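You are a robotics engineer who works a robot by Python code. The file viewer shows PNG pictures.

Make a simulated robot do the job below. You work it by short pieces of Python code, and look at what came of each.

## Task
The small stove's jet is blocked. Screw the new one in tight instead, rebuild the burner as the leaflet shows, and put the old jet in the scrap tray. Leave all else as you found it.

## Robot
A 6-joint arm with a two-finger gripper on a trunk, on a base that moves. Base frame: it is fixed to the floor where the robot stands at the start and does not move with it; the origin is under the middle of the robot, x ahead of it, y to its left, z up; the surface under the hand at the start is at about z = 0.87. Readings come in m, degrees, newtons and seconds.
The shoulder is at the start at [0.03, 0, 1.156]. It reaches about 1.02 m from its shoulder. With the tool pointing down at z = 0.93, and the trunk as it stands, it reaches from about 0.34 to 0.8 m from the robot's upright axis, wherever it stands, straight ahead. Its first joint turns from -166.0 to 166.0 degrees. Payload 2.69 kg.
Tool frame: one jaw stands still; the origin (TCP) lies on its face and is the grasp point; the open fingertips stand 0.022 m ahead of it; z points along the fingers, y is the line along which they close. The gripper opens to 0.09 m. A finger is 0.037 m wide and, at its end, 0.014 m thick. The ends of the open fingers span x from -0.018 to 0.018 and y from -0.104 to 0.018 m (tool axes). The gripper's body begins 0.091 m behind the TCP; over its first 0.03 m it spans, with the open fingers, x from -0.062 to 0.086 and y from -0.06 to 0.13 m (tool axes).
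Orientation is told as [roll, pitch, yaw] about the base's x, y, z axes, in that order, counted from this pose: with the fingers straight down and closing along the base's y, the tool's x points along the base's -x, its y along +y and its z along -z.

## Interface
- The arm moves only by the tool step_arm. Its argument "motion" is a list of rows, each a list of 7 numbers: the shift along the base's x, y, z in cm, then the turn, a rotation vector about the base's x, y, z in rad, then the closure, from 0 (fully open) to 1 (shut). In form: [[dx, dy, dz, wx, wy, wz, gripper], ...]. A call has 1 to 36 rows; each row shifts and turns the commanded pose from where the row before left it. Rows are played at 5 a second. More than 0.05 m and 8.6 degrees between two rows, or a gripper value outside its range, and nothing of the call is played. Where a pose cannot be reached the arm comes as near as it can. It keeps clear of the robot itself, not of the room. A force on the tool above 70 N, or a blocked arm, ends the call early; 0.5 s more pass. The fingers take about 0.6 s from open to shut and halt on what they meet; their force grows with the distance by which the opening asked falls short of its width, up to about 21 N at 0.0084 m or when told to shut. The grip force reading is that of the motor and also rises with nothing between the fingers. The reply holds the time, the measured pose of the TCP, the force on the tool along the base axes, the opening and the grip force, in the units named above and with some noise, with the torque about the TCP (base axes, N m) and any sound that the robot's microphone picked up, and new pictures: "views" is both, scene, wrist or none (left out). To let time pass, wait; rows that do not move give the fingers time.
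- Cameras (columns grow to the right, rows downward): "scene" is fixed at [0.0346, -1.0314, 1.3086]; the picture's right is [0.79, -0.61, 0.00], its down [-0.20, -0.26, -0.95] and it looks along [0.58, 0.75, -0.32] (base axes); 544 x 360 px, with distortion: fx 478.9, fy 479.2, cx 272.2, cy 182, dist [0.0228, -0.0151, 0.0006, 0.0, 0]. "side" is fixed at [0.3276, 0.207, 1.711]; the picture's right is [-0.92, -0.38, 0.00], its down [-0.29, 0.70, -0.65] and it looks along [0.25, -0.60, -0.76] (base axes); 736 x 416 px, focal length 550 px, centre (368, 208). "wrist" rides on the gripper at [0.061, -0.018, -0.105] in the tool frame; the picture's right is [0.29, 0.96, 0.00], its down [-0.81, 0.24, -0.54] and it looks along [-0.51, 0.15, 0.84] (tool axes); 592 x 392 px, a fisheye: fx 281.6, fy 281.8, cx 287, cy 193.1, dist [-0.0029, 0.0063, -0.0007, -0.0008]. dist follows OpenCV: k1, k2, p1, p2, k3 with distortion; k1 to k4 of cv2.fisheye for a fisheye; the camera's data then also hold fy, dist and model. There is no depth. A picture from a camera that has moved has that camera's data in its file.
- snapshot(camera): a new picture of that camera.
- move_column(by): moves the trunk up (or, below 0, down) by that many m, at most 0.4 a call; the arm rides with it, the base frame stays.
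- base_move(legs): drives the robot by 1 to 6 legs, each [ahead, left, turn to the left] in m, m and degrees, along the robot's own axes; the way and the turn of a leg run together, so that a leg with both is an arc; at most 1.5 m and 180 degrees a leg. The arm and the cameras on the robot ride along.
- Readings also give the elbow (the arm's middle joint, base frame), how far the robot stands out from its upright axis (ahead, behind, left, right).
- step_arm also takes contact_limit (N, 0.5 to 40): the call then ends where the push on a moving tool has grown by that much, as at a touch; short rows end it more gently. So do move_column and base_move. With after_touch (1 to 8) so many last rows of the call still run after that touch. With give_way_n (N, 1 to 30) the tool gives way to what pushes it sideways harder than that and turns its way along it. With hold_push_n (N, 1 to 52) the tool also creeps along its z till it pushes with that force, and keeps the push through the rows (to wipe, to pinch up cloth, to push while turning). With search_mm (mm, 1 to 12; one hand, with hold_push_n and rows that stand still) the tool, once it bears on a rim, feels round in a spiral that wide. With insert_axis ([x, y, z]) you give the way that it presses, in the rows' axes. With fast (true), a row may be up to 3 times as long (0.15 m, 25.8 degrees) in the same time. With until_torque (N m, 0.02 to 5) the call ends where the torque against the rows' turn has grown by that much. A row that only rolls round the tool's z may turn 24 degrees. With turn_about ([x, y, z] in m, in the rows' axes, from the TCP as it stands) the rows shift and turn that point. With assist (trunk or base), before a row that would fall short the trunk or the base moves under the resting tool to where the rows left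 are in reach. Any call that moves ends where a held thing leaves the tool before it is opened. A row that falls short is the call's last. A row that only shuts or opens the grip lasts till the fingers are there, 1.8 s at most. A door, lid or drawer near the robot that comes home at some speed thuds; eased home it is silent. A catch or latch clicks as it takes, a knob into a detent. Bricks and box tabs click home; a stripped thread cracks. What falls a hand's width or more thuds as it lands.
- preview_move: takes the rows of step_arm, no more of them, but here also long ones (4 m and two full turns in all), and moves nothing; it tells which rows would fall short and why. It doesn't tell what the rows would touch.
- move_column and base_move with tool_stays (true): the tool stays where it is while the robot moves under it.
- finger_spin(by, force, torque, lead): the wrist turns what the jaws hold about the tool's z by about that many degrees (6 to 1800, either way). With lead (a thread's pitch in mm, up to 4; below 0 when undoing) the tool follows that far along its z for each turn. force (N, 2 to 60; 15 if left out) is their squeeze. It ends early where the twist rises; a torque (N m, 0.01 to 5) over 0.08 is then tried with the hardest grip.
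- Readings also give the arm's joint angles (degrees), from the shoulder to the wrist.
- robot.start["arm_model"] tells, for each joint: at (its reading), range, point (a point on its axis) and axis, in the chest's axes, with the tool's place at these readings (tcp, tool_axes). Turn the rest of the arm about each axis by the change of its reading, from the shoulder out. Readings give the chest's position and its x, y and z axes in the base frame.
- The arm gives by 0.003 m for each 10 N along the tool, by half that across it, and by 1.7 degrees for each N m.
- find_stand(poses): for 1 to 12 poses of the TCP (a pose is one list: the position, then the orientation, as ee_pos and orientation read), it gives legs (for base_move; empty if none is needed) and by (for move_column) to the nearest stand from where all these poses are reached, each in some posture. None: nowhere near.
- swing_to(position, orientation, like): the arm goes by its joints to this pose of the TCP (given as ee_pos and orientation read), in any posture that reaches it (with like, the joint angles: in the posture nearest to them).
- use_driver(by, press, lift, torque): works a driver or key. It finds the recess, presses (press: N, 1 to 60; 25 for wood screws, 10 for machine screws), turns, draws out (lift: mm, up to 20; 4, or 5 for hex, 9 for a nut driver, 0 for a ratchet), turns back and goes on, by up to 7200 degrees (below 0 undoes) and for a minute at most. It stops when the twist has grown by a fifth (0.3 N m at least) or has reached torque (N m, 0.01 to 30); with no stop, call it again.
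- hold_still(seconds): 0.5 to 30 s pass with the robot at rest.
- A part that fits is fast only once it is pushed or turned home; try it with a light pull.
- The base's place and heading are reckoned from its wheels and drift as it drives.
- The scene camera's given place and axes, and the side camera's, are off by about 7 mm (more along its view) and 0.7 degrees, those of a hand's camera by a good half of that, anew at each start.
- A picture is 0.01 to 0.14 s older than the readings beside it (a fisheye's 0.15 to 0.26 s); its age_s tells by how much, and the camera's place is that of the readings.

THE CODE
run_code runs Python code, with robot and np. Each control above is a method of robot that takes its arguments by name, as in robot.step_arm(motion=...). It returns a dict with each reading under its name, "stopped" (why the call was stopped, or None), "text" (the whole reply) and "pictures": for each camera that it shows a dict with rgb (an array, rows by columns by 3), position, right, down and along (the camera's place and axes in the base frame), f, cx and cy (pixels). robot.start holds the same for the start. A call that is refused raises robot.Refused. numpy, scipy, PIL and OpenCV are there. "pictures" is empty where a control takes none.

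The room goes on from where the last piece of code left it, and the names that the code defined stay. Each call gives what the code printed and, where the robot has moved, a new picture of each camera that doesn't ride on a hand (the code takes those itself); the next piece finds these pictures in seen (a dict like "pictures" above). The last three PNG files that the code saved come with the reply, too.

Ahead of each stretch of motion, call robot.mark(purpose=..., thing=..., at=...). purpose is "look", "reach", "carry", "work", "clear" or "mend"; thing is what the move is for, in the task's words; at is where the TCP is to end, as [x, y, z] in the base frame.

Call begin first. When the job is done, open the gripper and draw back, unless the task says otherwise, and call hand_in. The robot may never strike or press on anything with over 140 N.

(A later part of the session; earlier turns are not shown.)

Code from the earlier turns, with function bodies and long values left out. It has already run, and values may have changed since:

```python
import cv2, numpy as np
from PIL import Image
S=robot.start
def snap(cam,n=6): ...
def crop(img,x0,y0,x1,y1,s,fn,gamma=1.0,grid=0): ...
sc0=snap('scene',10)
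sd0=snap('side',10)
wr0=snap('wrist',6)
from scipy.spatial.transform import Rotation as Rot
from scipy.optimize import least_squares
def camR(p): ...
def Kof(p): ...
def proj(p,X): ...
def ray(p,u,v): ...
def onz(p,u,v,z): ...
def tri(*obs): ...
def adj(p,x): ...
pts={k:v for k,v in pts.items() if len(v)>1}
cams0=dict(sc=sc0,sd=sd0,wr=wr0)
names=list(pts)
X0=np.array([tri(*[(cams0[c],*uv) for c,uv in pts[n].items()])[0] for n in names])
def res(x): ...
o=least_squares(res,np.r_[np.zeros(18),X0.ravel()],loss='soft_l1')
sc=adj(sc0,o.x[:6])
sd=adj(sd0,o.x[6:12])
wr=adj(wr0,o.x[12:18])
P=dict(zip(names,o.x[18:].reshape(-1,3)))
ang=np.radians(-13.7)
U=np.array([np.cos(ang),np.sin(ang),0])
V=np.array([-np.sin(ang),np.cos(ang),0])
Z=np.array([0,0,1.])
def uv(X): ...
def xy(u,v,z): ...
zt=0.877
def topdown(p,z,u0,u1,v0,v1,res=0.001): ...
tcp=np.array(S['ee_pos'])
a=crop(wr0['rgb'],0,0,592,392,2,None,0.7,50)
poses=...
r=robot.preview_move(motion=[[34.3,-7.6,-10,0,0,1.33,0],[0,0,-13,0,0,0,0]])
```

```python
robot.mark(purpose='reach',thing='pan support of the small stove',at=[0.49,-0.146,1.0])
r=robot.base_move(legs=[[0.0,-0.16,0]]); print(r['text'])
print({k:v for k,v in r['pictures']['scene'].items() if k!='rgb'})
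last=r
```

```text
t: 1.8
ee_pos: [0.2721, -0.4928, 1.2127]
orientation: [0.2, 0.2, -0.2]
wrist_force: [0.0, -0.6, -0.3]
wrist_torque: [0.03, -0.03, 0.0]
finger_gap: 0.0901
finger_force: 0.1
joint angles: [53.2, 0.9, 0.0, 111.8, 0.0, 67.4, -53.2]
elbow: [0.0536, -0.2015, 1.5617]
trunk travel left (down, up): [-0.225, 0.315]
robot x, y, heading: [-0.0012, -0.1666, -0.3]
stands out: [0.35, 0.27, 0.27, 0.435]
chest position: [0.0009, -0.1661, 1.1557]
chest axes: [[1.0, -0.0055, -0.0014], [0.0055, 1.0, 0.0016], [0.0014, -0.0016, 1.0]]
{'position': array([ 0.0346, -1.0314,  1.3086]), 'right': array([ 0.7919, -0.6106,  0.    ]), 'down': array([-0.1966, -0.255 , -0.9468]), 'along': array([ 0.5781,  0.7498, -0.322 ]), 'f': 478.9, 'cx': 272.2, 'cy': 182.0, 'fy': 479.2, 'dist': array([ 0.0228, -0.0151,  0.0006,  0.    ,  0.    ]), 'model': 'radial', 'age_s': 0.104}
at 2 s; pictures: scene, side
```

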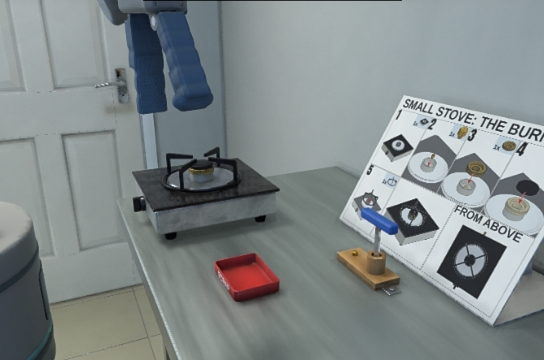

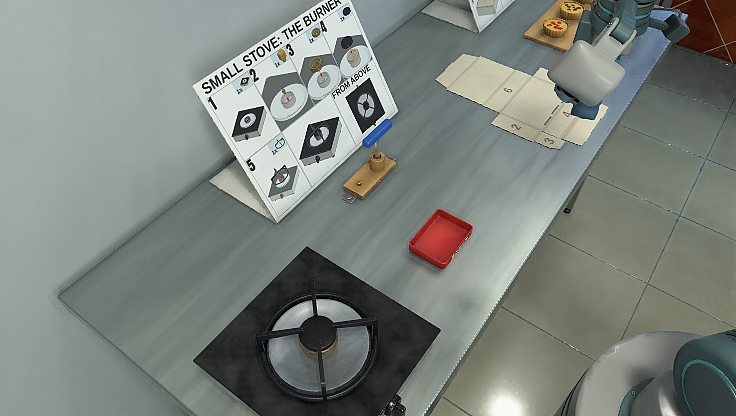

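```python
from scipy.spatial.transform import Slerp
R0=np.diag([-1.,1,-1])
def Rrpy(o): return Rot.from_euler('xyz',o,degrees=True).as_matrix()@R0
def rpyR(R): return Rot.from_matrix(R@R0.T).as_euler('xyz',degrees=True)
def Ry(yaw): return Rrpy([0,0,yaw])
ST=dict(p=np.array(last['ee_pos']),R=Rrpy(last['orientation']),g=0.0)
def sync(r):
    ST['p']=np.array(r['ee_pos'],float); ST['R']=Rrpy(r['orientation'])
def brief(r):
    print('t',r['t'],'pos',r['ee_pos'],'ori',r['orientation'],'F',r['wrist_force'],'T',r['wrist_torque'],'gap',r['finger_gap'],'gf',r['finger_force'],'J',r['joint angles'],'stop',r['stopped'])
    known=('t:','ee_pos','orientation','wrist_force:','wrist_torque:','finger_gap','finger_force','joint angles','elbow','trunk travel','robot x','stands out','chest')
    for l in r['text'].split('\n'):
        if not l.startswith(known): print('   >',l)
def plan(wps,v=0.16,w=30.,blend=0.03,nmin=2):
    """wps: list of (pos,R,grip). rounded corners, eased speed"""
    ps=[ST['p']];Rs=[ST['R']];gs=[ST['g']]
    for p,R,g in wps:
        ps.append(ps[-1] if p is None else np.array(p,float)); Rs.append(Rs[-1] if R is None else R); gs.append(gs[-1] if g is None else g)
    rots=Rot.from_matrix(np.array(Rs))
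    L=[max(np.linalg.norm(ps[i+1]-ps[i]),np.degrees((rots[i+1]*rots[i].inv()).magnitude())/w*v,1e-4) for i in range(len(wps))]
    s=np.r_[0,np.cumsum(L)]; ps=np.array(ps); sl=Slerp(s,rots)
    T=s[-1]/v; n=int(min(36,max(nmin,np.ceil(T*5*1.25+1))))
    t=np.linspace(0,1,400); a=min(.5,max(.18,2.5/n)); vel=np.minimum(1,np.minimum(t,1-t)/a); vel=np.sin(vel*np.pi/2)
    c=np.cumsum(vel); c=(c-c[0])/(c[-1]-c[0]); ss=np.interp(np.arange(1,n+1)/n,t,c)*s[-1]
    out=[]
    for x in ss:
        b=min(blend,x,s[-1]-x); xs=np.clip(x+np.linspace(-b,b,11),0,s[-1])
        p=np.array([np.interp(xs,s,ps[:,k]).mean() for k in range(3)])
        out.append((p,sl(xs).mean().as_matrix(),float(np.interp(x,s,gs))))
    return out
def rows_of(tr):
    rows=[];p,R=ST['p'],ST['R']
    for q,Q,g in tr:
        rows.append([*((q-p)*100),*Rot.from_matrix(Q@R.T).as_rotvec(),float(np.clip(g,0,1))]); p,R=q,Q
    return [[float(x) for x in r_] for r_ in rows]
def run(tr,**kw):
    global last
    r=robot.step_arm(motion=rows_of(tr),**kw); last=r
    ST['p'],ST['R'],ST['g']=tr[-1][0].copy(),tr[-1][1].copy(),tr[-1][2]
    brief(r); print('   cmd',ST['p'],rpyR(ST['R']),'err mm',(np.array(r['ee_pos'])-ST['p'])*1000)
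    if r['stopped']: sync(r)
    return r
def go(wps,v=0.16,w=30.,blend=0.03,nmin=2,**kw): return run(plan(wps,v,w,blend,nmin),**kw)
def grip(g,n=1,**kw): return run([(ST['p'],ST['R'],g)]*n,**kw)
SH={}
def shots(name,cams=('wrist','scene','side'),n=6):
    d={'r':last,'cmd':(ST['p'].copy(),ST['R'].copy())}
    for c in cams:
        ims=[];ps=[]
        for i in range(n):
            p=robot.snapshot(camera=c)['pictures'][c]; ims.append(p['rgb'].astype(np.float32)); ps.append(p)
        p=dict(ps[-1]); p['rgb']=np.clip(np.mean(ims,0)+.5,0,255).astype(np.uint8)
        if c=='wrist':
            p['position']=np.mean([q['position'] for q in ps],0); p['sd']=np.std([q['position'] for q in ps],0)
            M=Rot.from_matrix([camR(q).T for q in ps]).mean().as_matrix(); p['right'],p['down'],p['along']=M.T
        d[c]=p
    SH[name]=d; return d
s1=shots('s1'); print(s1['wrist']['position'],s1['wrist']['sd'])
C=np.array([0.533,-0.119,0])
def dirv(a): return np.array([np.cos(np.radians(a)),np.sin(np.radians(a)),0])
gp=C+0.05*dirv(-148.7)+0.005*dirv(121.3)
robot.mark(purpose='reach',thing='pan support',at=[gp[0],gp[1],1.0])
r=go([(gp+Z*1.13,Ry(31.3),0.4),(gp+Z*1.07,None,0.4)],blend=0.05)
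s2=shots('s2')
crop(s2['wrist']['rgb'],0,0,592,392,2,'a.png',0.7,50)
crop(s2['scene']['rgb'],120,60,290,245,6,'b.png',0.7,10)
```

```text
[ 0.2113 -0.5124  1.3189] [0. 0. 0.]
t 7.0 pos [0.4875, -0.1392, 1.0737] ori [-0.5, 0.1, 31.1] F [0.3, -0.4, -0.2] T [0.0, -0.04, 0.01] gap 0.0546 gf 0.1 J [-3.6, 16.2, 0.0, 116.0, -0.5, 47.4, -27.5] stop None
   > joints allow a turn about the tool's z of: [200.0, -140.0]
   cmd [ 0.4877 -0.1407  1.07  ] [ 0.   0.  31.3] err mm [-0.1795  1.5037  3.7   ]
at 7 s; pictures: scene, side, a.png, b.png
```

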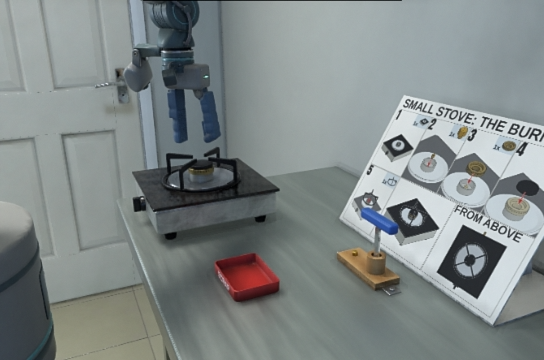

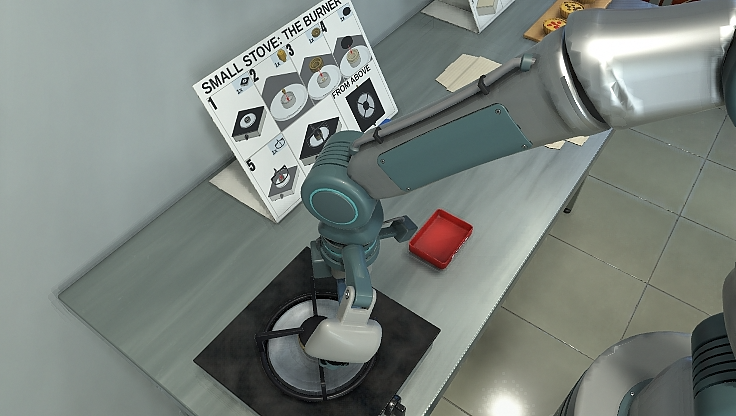

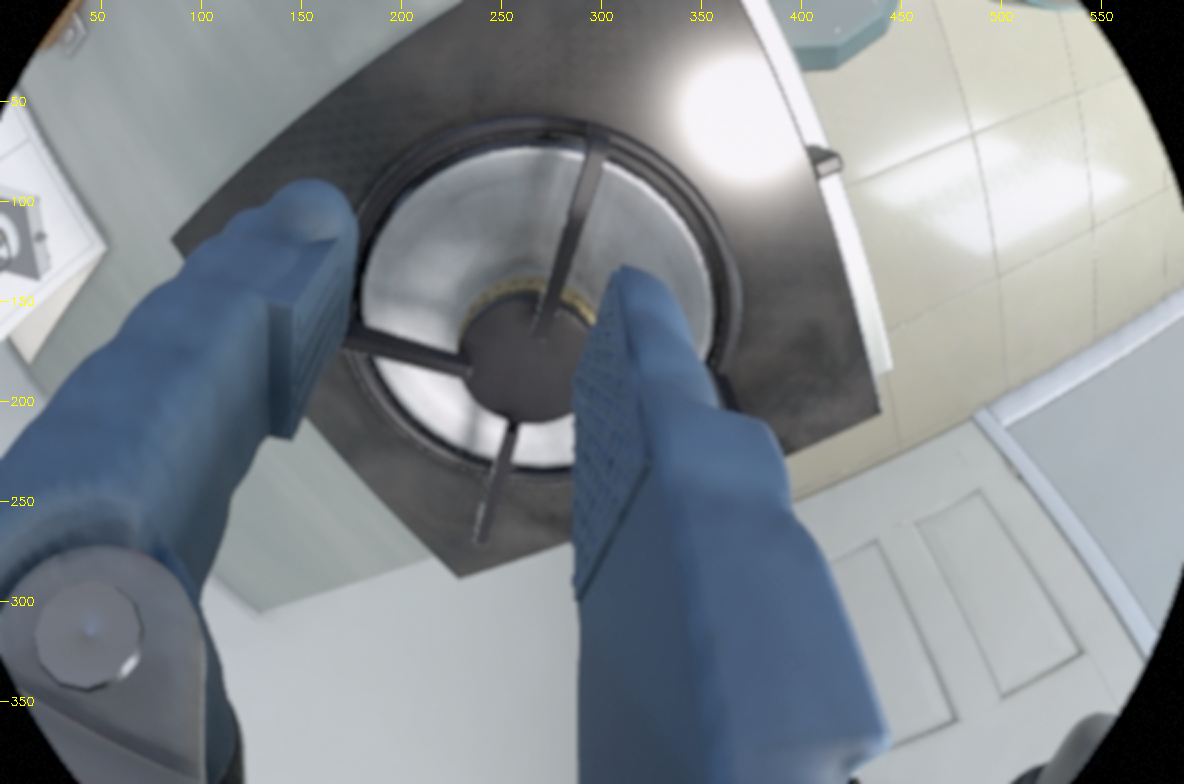

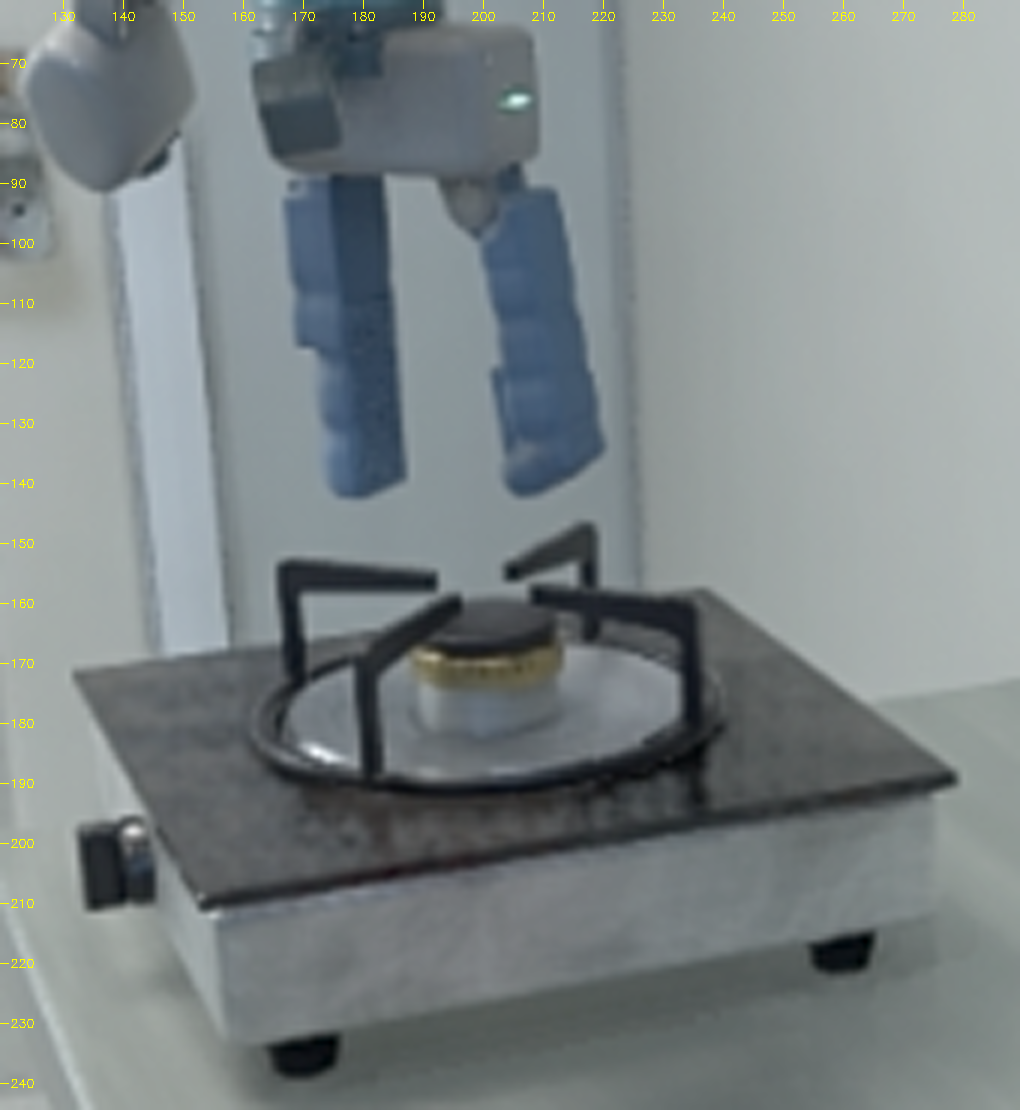

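```python
r=robot.snapshot(camera='wrist'); print(r['text'],r['taken'])
Rtc=(Rrpy([0,0.05,0]).T@camR(wr0).T); print(Rtc)
ptc=np.array([0.061,-0.018,-0.105])
def toolpose(w):
    Rc=Rot.from_matrix(camR(w).T).as_matrix(); R=Rc@Rot.from_matrix(Rtc).as_matrix().T
    return w['position']-R@ptc,R
for w in (wr0,s1['wrist'],s2['wrist']):
    p,R=toolpose(w); print(p,rpyR(R))
crop(s1['wrist']['rgb'],150,110,450,330,4,'a.png',0.8,10)
crop(s2['wrist']['rgb'],160,40,400,300,5,'b.png',0.7,10)
crop(s1['scene']['rgb'],115,0,225,125,8,'c.png',0.7,10)
```

```text
taken 
[[ 0.2868 -0.8086 -0.5137]
 [ 0.958   0.2424  0.1532]
 [ 0.0007 -0.5362  0.8442]]
[ 0.2742 -0.3285  1.2138] [-0.    0.05  0.  ]
[ 0.2721 -0.4945  1.2137] [ 0.1057  0.176  -0.2782]
[ 0.4877 -0.1408  1.0728] [-0.3659  0.019  31.1436]
at 7 s; pictures: a.png, b.png, c.png
```

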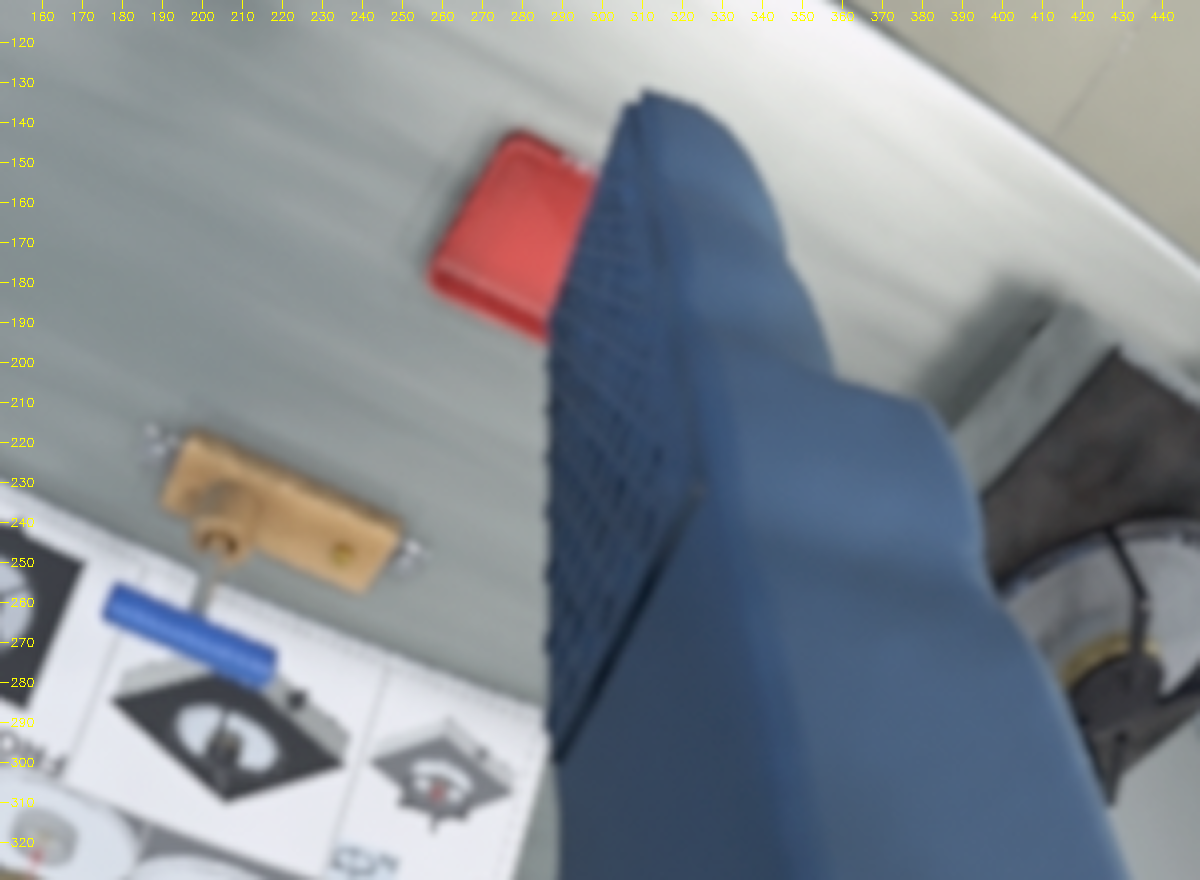

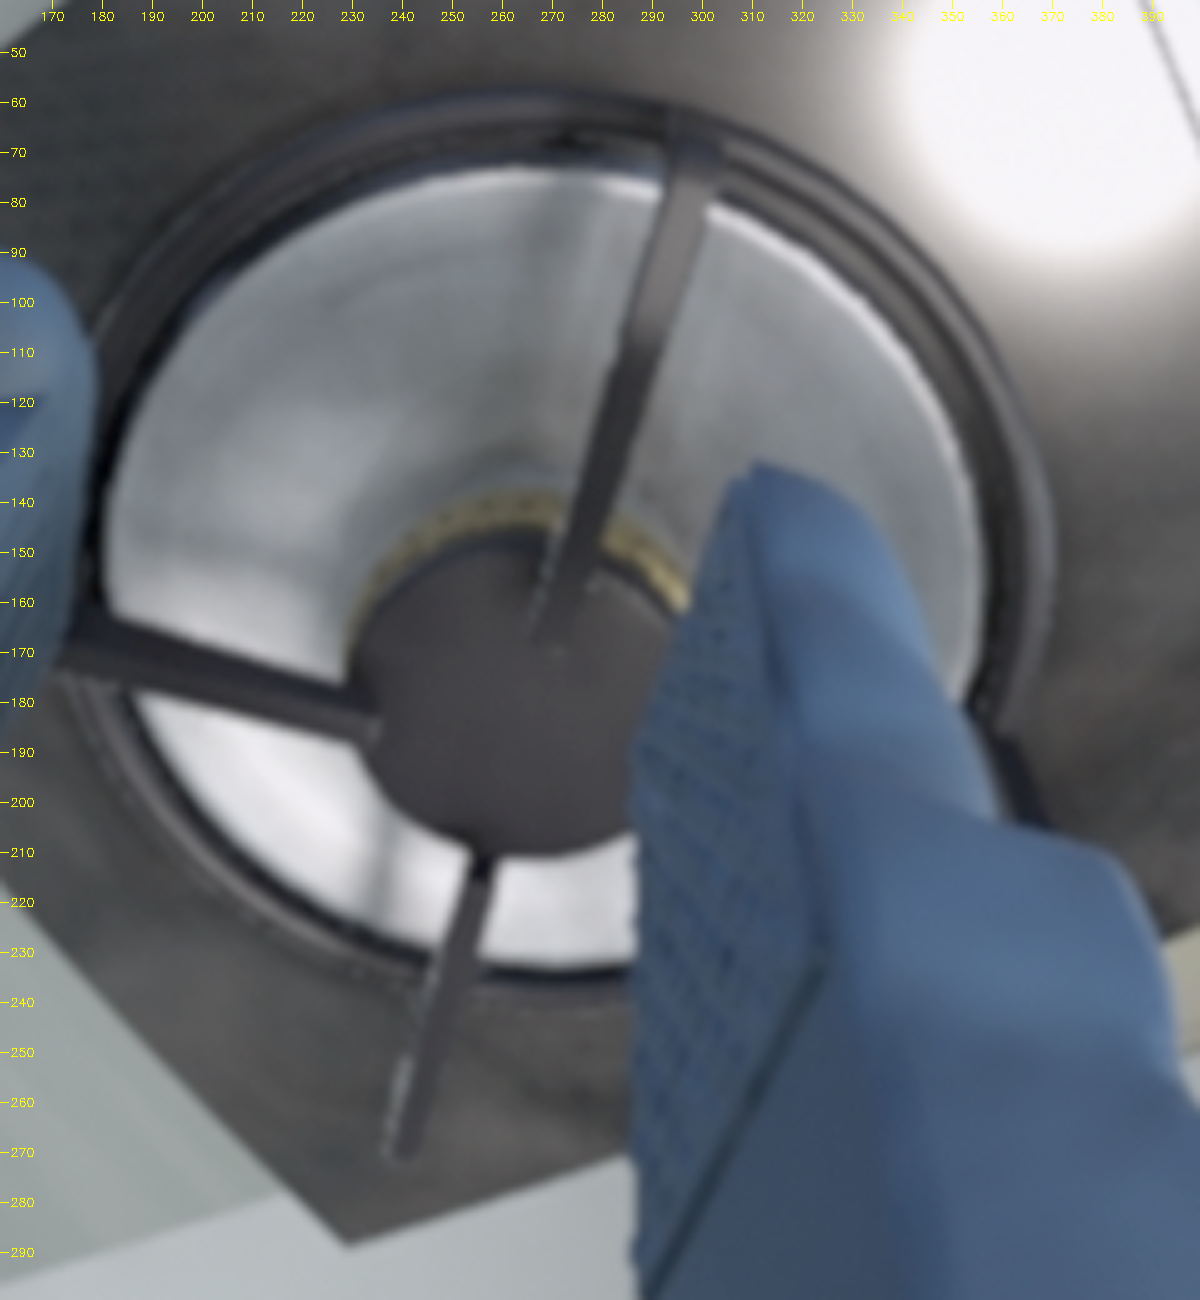

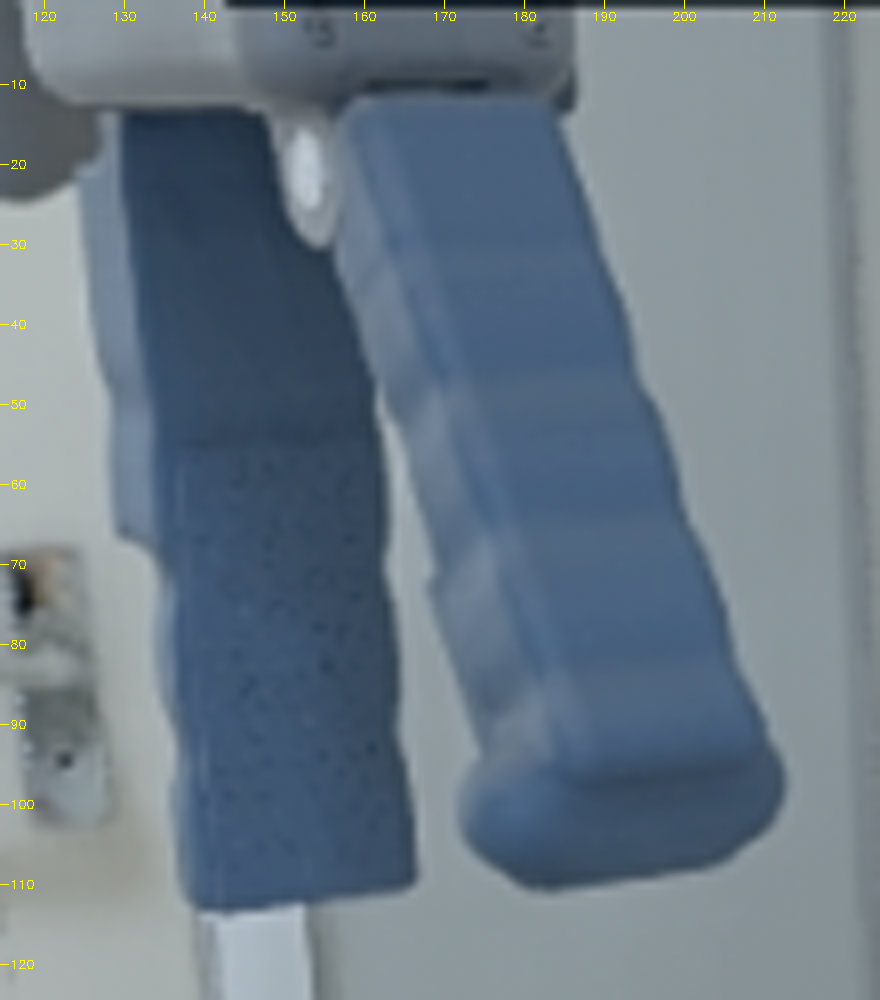

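```python
SH['s0']=dict(wrist=wr0,scene=sc0,side=sd0)
OBS={n:{ {'sc':'scene','sd':'side','wr':'s0'}[c]:uv_ for c,uv_ in d.items()} for n,d in pts.items()}
OBS['bNL']['s1']=(249.5,242); OBS['bFL']['s1']=(240.5,258); OBS['bNR']['s1']=(195.5,218.5); OBS['bFR']['s1']=(189,235)
OBS['jet']['s1']=(235.2,247.3); OBS['tube']['s1']=(204.3,245); OBS['handle']['s1']=(196.8,268.5)
OBS['tFR']['s1']=(256.5,179); OBS['tNR']['s1']=(277.5,143.5); OBS['stoveNR']['s1']=(429,196.5)
OBS['stoveFL']['s2']=(229.3,289); OBS['stoveFR']['s2']=(85,119.7); OBS['stoveNL']['s2']=(440,206); OBS['lBL']['s2']=(53.5,123)
OBS['a4o']['s2']=(239,271.5); OBS['a2i']['s2']=(268.5,168.5)
OBS['a1i']={'scene':(208,157),'s2':(235,186.5)}
# tool-fixed points: pad corners  (sx, 0, ztip / ztop)
TOBS=[('tip',1,'wrist',None,(308,135)),('tip',-1,'wrist',None,(286.5,189)),('top',1,'wrist',None,(324,232)),('top',-1,'wrist',None,(289,300)),
 ('tip',1,'scene','s1',(139,113.3)),('tip',-1,'scene','s1',(166.5,110.3)),('top',1,'scene','s1',(137.3,55.5)),('top',-1,'scene','s1',(162.3,53.5)),
 ('tip',1,'scene','s0',(93.3,95.7)),('tip',-1,'scene','s0',(117.5,93)),('tip',1,'scene','s2',(180.3,142.3)),('tip',-1,'scene','s2',(187,139))]
Rtc_=Rot.from_matrix(Rtc).as_matrix()
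def wcam(p,R,he):
    q=dict(wr0); q.pop('rgb'); Rc=R@Rot.from_rotvec(he[3:]).as_matrix()@Rtc_
    q['position']=p+R@(ptc+he[:3]); q['right'],q['down'],q['along']=Rc.T; return q
CAL={}
def bundle(verbose=True):
    shotsn=sorted({c for d in OBS.values() for c in d if c not in('scene','side')}|{t[3] for t in TOBS if t[3]})
    nm=list(OBS); base={s:toolpose(SH[s]['wrist']) for s in shotsn}
    def unpack(x):
        cs={'scene':adj(sc0,x[:6]),'side':adj(sd0,x[6:12])}; he=x[12:18]; tp={}
        for i,s in enumerate(shotsn):
            d=x[21+6*i:27+6*i]; p,R=base[s]; tp[s]=(p+d[:3],Rot.from_rotvec(d[3:]).as_matrix()@R); cs[s]=wcam(*tp[s],he)
        return cs,he,x[18:21],tp,x[21+6*len(shotsn):].reshape(-1,3)
    def res(x,lab=None):
        cs,he,pad,tp,X=unpack(x)
        r=[x[0:3]/.005,x[3:6]/.008,x[6:9]/.005,x[9:12]/.008,he[:3]/.003,he[3:]/.005,(pad-[.0175,.022,-.025])/[.001,.0007,.01]]
        for i,s in enumerate(shotsn):
            d=x[21+6*i:27+6*i]; r.append(d/([.004,.004,.0005,.001,.001,.006] if s=='s0' else [.0005]*3+[.0012]*3))
        for n,Pn in zip(nm,X):
            for c,u_ in OBS[n].items():
                e=proj(cs[c],Pn)[0]-u_; r.append(e/.6)
                if lab is not None: lab.append((n,c,e))
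        for k,sx,c,s,u_ in TOBS:
            T=np.array([sx*pad[0],0,pad[1] if k=='tip' else pad[2]]) if isinstance(k,str) else np.array(k)
            if c=='wrist': e=proj(wcam(np.zeros(3),np.eye(3),he),T)[0]-u_
            else: e=proj(cs[c],tp[s][0]+tp[s][1]@T)[0]-u_
            r.append(e/(1.0 if c=='wrist' else .6))
            if lab is not None: lab.append((k,c,s,sx,e))
        return np.concatenate(r)
    x0=np.r_[np.zeros(18),.0175,.022,-.025,np.zeros(6*len(shotsn))]
    cs=unpack(np.r_[x0,np.zeros(3)])[0]
    X0=np.array([tri(*[(cs[c],*u_) for c,u_ in OBS[n].items()])[0] for n in nm])
    o=least_squares(res,np.r_[x0,X0.ravel()],loss='soft_l1',x_scale=.001)
    cs,he,pad,tp,X=unpack(o.x); lab=[]; res(o.x,lab)
    CAL.update(cs=cs,he=he,pad=pad,tp=tp,P=dict(zip(nm,X)))
    if verbose:
        print('scene',o.x[:6],'\nside',o.x[6:12],'\nhe',he,'pad',pad)
        for i,s in enumerate(shotsn): print(s,o.x[21+6*i:27+6*i])
        for l in lab:
            if np.abs(l[-1]).max()>1: print('resid',l)
        for n in nm: print(n,CAL['P'][n])
bundle()
```

```text
scene [-0.0022 -0.004  -0.0064 -0.0041  0.0084 -0.0033] 
side [-0.0024  0.0004  0.0037 -0.0037  0.004  -0.0042] 
he [-0.0042 -0.0044  0.0059 -0.0019 -0.0034 -0.0039] pad [ 0.0155  0.0219 -0.0451]
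s0 [-0.0017  0.0004  0.0002  0.0002  0.     -0.0004]
s1 [ 0.0001  0.0001 -0.      0.0004 -0.0001  0.0001]
s2 [-0.     -0.0001 -0.0001 -0.0006 -0.0002  0.0001]
resid ('tNL', 's0', array([0.0735, 1.9403]))
resid ('a3o', 'scene', array([ 1.2793, -0.2699]))
resid ('tip', 'wrist', None, -1, array([1.2174, 1.1397]))
resid ('tip', 'scene', 's1', 1, array([ 3.3237, -0.0026]))
resid ('tip', 'scene', 's0', 1, array([ 1.8446, -0.1473]))
resid ('tip', 'scene', 's0', -1, array([-1.2649,  0.4864]))
stoveNR [ 0.3754 -0.2155  0.9481]
stoveFR [ 0.6362 -0.2788  0.9497]
stoveFL [ 0.6974 -0.0263  0.9506]
stoveNL [0.435  0.0379 0.9477]
cap [ 0.5364 -0.1214  0.9878]
bNL [ 0.6153 -0.4771  0.8843]
bFL [ 0.6638 -0.4872  0.8848]
bNR [ 0.5866 -0.5941  0.8847]
bFR [ 0.6342 -0.6052  0.8853]
jet [ 0.6342 -0.5037  0.8891]
tube [ 0.6199 -0.5653  0.9162]
handle [ 0.6205 -0.5661  0.9788]
tNL [ 0.4132 -0.3762  0.89  ]
tFL [ 0.4865 -0.3947  0.8913]
tFR [ 0.4616 -0.4974  0.8908]
tNR [ 0.3874 -0.4794  0.8899]
lTL [ 0.8917 -0.3894  1.1373]
lBL [ 0.7456 -0.3551  0.8758]
lBR [ 0.6451 -0.7644  0.8753]
a1o [ 0.5811 -0.1959  1.004 ]
a2o [ 0.4623 -0.168   1.0003]
a2i [ 0.5192 -0.1325  1.0028]
a3o [ 0.4916 -0.0491  1.003 ]
a3i [ 0.5254 -0.1042  1.0047]
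a4o [ 0.6114 -0.0761  1.0034]
a4i [ 0.5535 -0.1111  1.004 ]
a1i [ 0.5464 -0.1386  1.0039]
at 7 s; pictures: none, as the robot has not moved
```

```python
def jawview(img,x=0.0165,res=0.0002,y0=-0.125,y1=0.035,z0=-0.1,z1=0.035,gamma=.7):
    cam=wcam(np.zeros(3),np.eye(3),CAL['he'])
    ys=np.arange(y0,y1,res); zs=np.arange(z0,z1,res); YY,ZZ=np.meshgrid(ys,zs)
    m=proj(cam,np.stack([np.full(YY.size,x),YY.ravel(),ZZ.ravel()],1)).reshape(*YY.shape,2).astype(np.float32)
    a=cv2.remap(img,m[...,0],m[...,1],cv2.INTER_CUBIC); a=(255*(a/255.)**gamma).astype(np.uint8)
    for y in np.arange(np.ceil(y0*100),y1*100):
        X=int((y/100-y0)/res); a[::4,X]=(255,255,0); cv2.putText(a,'%d'%(y*10),(X+2,12),0,.4,(255,0,0),1)
    for z in np.arange(np.ceil(z0*100),z1*100):
        Y=int((z/100-z0)/res); a[Y,::4]=(255,255,0); cv2.putText(a,'%d'%(z*10),(2,Y-2),0,.4,(255,0,0),1)
    return a
Image.fromarray(np.hstack([jawview(s1['wrist']['rgb']),jawview(s2['wrist']['rgb'])])).save('a.png')
cs=CAL['cs']; p,R=CAL['tp']['s2']
X,e=tri((cs['s2'],44.5,316),(cs['scene'],197.7,95)); print(R.T@(X-p),e)
```

```text
[ 0.0142 -0.05   -0.0816] [array([  7. , -12.9]), array([ 0.2, -1.3])]
at 7 s; pictures: a.png
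```

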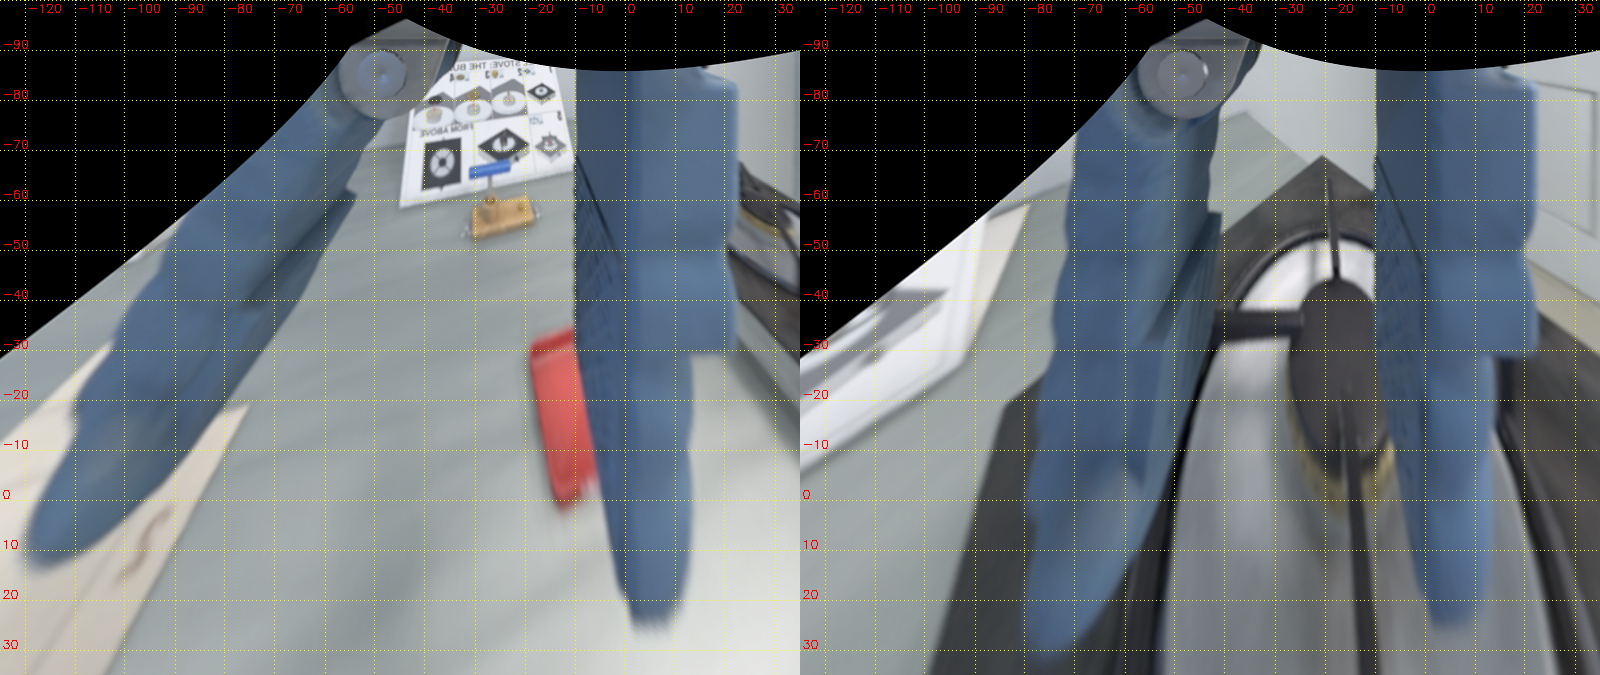

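```python
def csync(d=None):
    w=d['wrist'] if d else robot.snapshot(camera='wrist')['pictures']['wrist']
    p,R=toolpose(w); ST['p'],ST['R']=p,R; print('   cam pose',p,rpyR(R)); return p,R
def wc(d): return wcam(*toolpose(d['wrist']),CAL['he'])
csync(s2)
C=np.array([0.5365,-0.122,0])
gp=C+0.053*dirv(-148.5)+0.0045*dirv(121.5)+Z*1.004
robot.mark(purpose='reach',thing='pan support',at=list(gp))
r=go([(gp+Z*0.025,Ry(31.5),0.68),(gp,None,0.72)],v=0.08,blend=0.01)
s3=shots('s3'); print(toolpose(s3['wrist'])[0],rpyR(toolpose(s3['wrist'])[1]))
crop(s3['wrist']['rgb'],100,0,450,300,3,'a.png',0.7,50)
crop(s3['scene']['rgb'],150,110,250,200,10,'b.png',0.6,10)
Image.fromarray(jawview(s3['wrist']['rgb'],x=0.02)).save('c.png')
```

```text
cam pose [ 0.4877 -0.1408  1.0728] [-0.3659  0.019  31.1436]
t 9.1 pos [0.4883, -0.1447, 1.0265] ori [-0.2, -0.4, 31.3] F [-3.6, 2.0, 56.2] T [-0.15, 0.35, 0.02] gap 0.0252 gf 0.1 J [-2.8, 21.3, 0.0, 117.5, -0.1, 40.9, -28.8] stop None
   > joints allow a turn about the tool's z of: [200.0, -140.0]
   cmd [ 0.489  -0.1459  1.004 ] [ 0.   0.  31.5] err mm [-0.6588  1.1555 22.5   ]
[ 0.4889 -0.1449  1.0279] [-0.108  -0.2904 31.4745]
at 9 s; pictures: scene, side, a.png, b.png, c.png
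```

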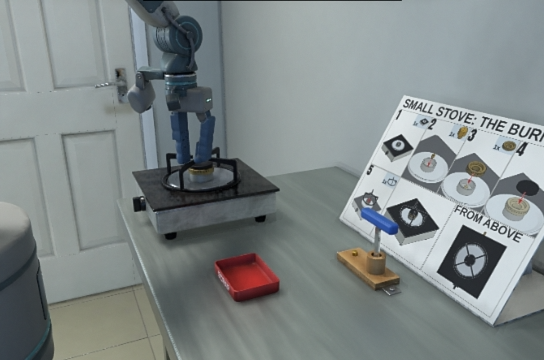

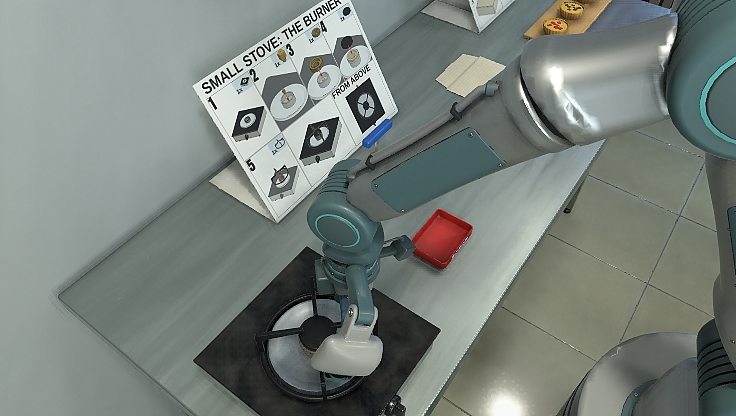

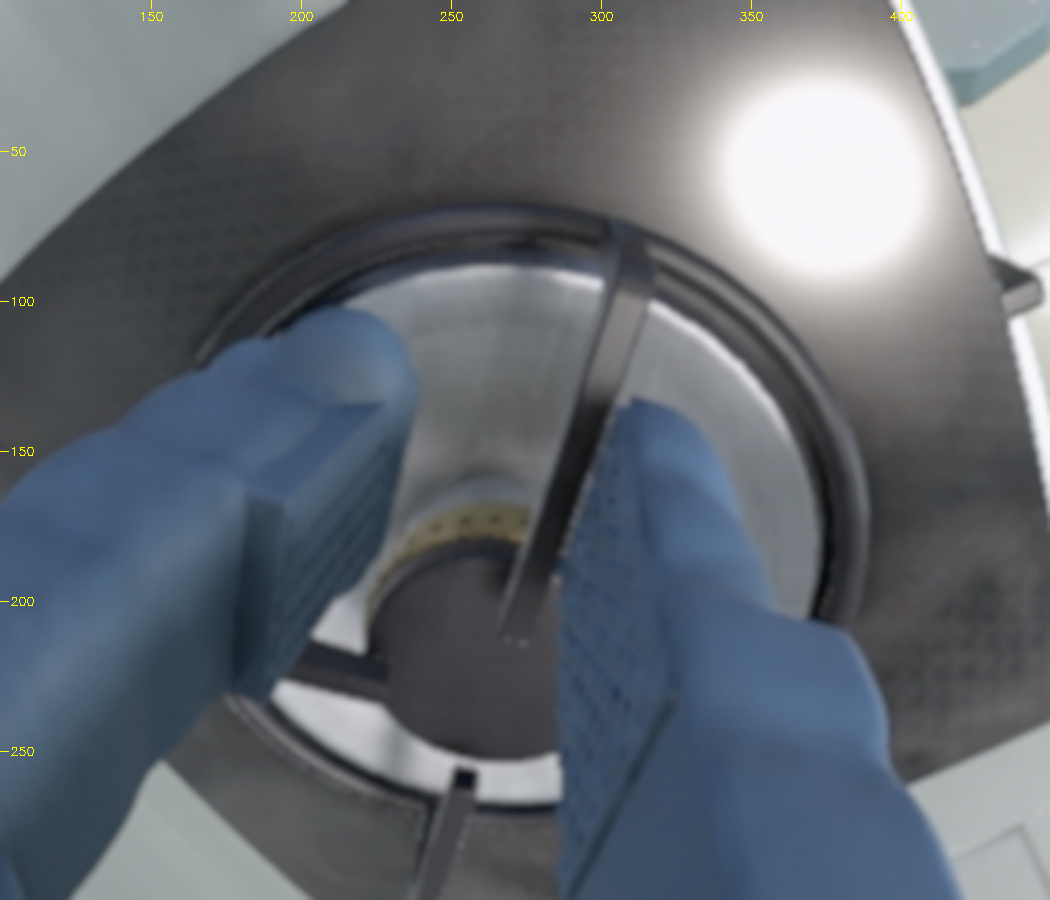

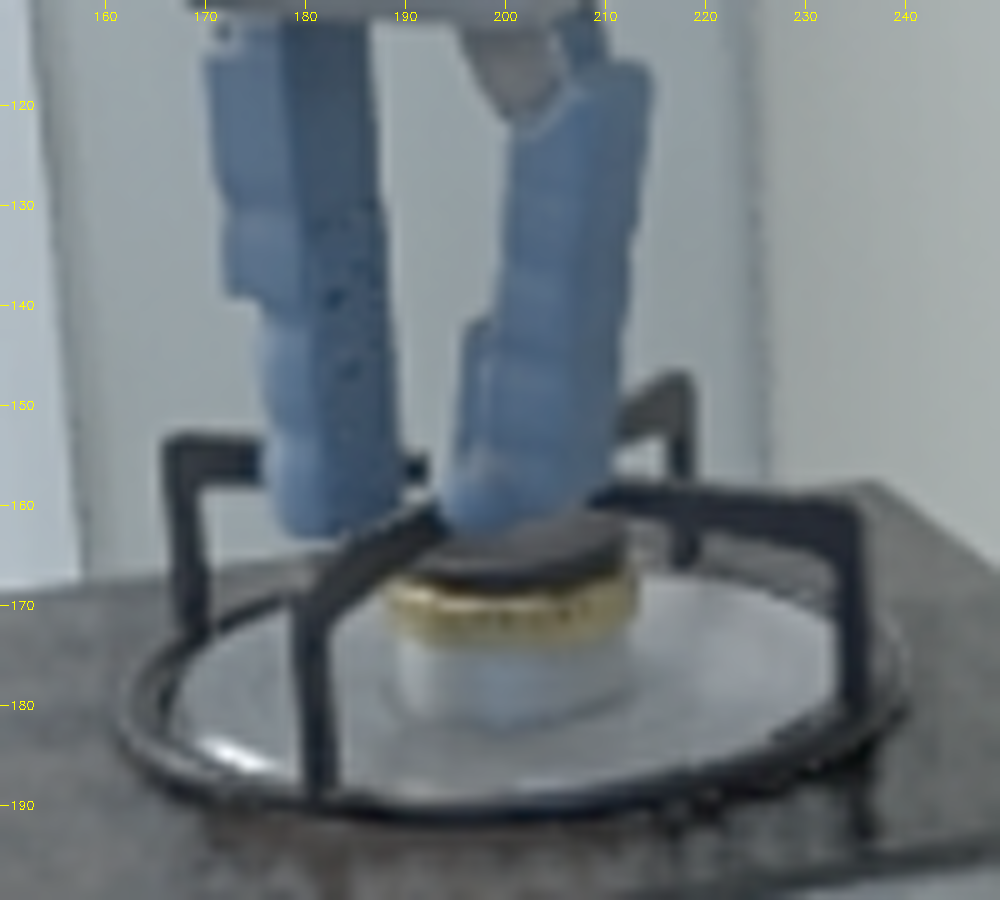

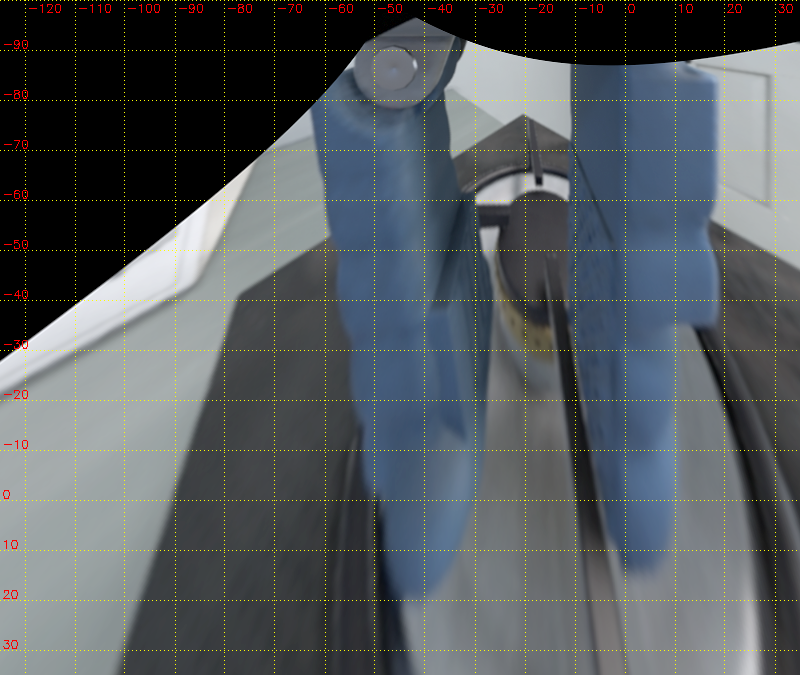

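```python
robot.mark(purpose='mend',thing='pan support',at=list(gp+0.004*dirv(121.5)))
r=go([(gp+Z*0.027,None,None),(gp+Z*0.028+0.004*dirv(121.5),None,None)],v=0.08,blend=0.002)
csync()
gp=gp+0.0042*dirv(121.5)
robot.mark(purpose='reach',thing='pan support',at=list(gp))
r=go([(gp,Ry(31.5),None)],v=0.04,contact_limit=6)
s4=shots('s4'); csync(s4)
crop(s4['wrist']['rgb'],100,50,450,350,3,'a.png',0.7,50)
crop(s4['scene']['rgb'],150,110,250,200,10,'b.png',0.6,10)
```

```text
t 10.5 pos [0.4858, -0.1427, 1.0322] ori [0.2, -0.3, 31.4] F [0.5, -0.2, 0.8] T [0.05, -0.01, -0.01] gap 0.0252 gf 0.0 J [-3.0, 19.8, 0.0, 118.3, 0.3, 41.7, -28.9] stop None
   > joints allow a turn about the tool's z of: [200.0, -140.0]
   cmd [ 0.4869 -0.1424  1.032 ] [ 0.   0.  31.5] err mm [-1.0688 -0.255   0.2   ]
   cam pose [ 0.487  -0.1433  1.0327] [ 0.0849 -0.0757 31.4404]
t 12.4 pos [0.4849, -0.1402, 1.0056] ori [0.2, -0.3, 31.4] F [0.4, 0.0, 0.7] T [-0.02, -0.04, 0.0] gap 0.0252 gf 0.0 J [-3.2, 22.5, 0.0, 119.6, 0.3, 37.5, -28.8] stop None
   > joints allow a turn about the tool's z of: [200.0, -140.0]
   cmd [ 0.4868 -0.1423  1.004 ] [ 0.   0.  31.5] err mm [-1.8643  2.0745  1.6   ]
   cam pose [ 0.4853 -0.1427  1.0041] [ 0.1292 -0.1573 31.4978]
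at 12 s; pictures: scene, side, a.png, b.png
```

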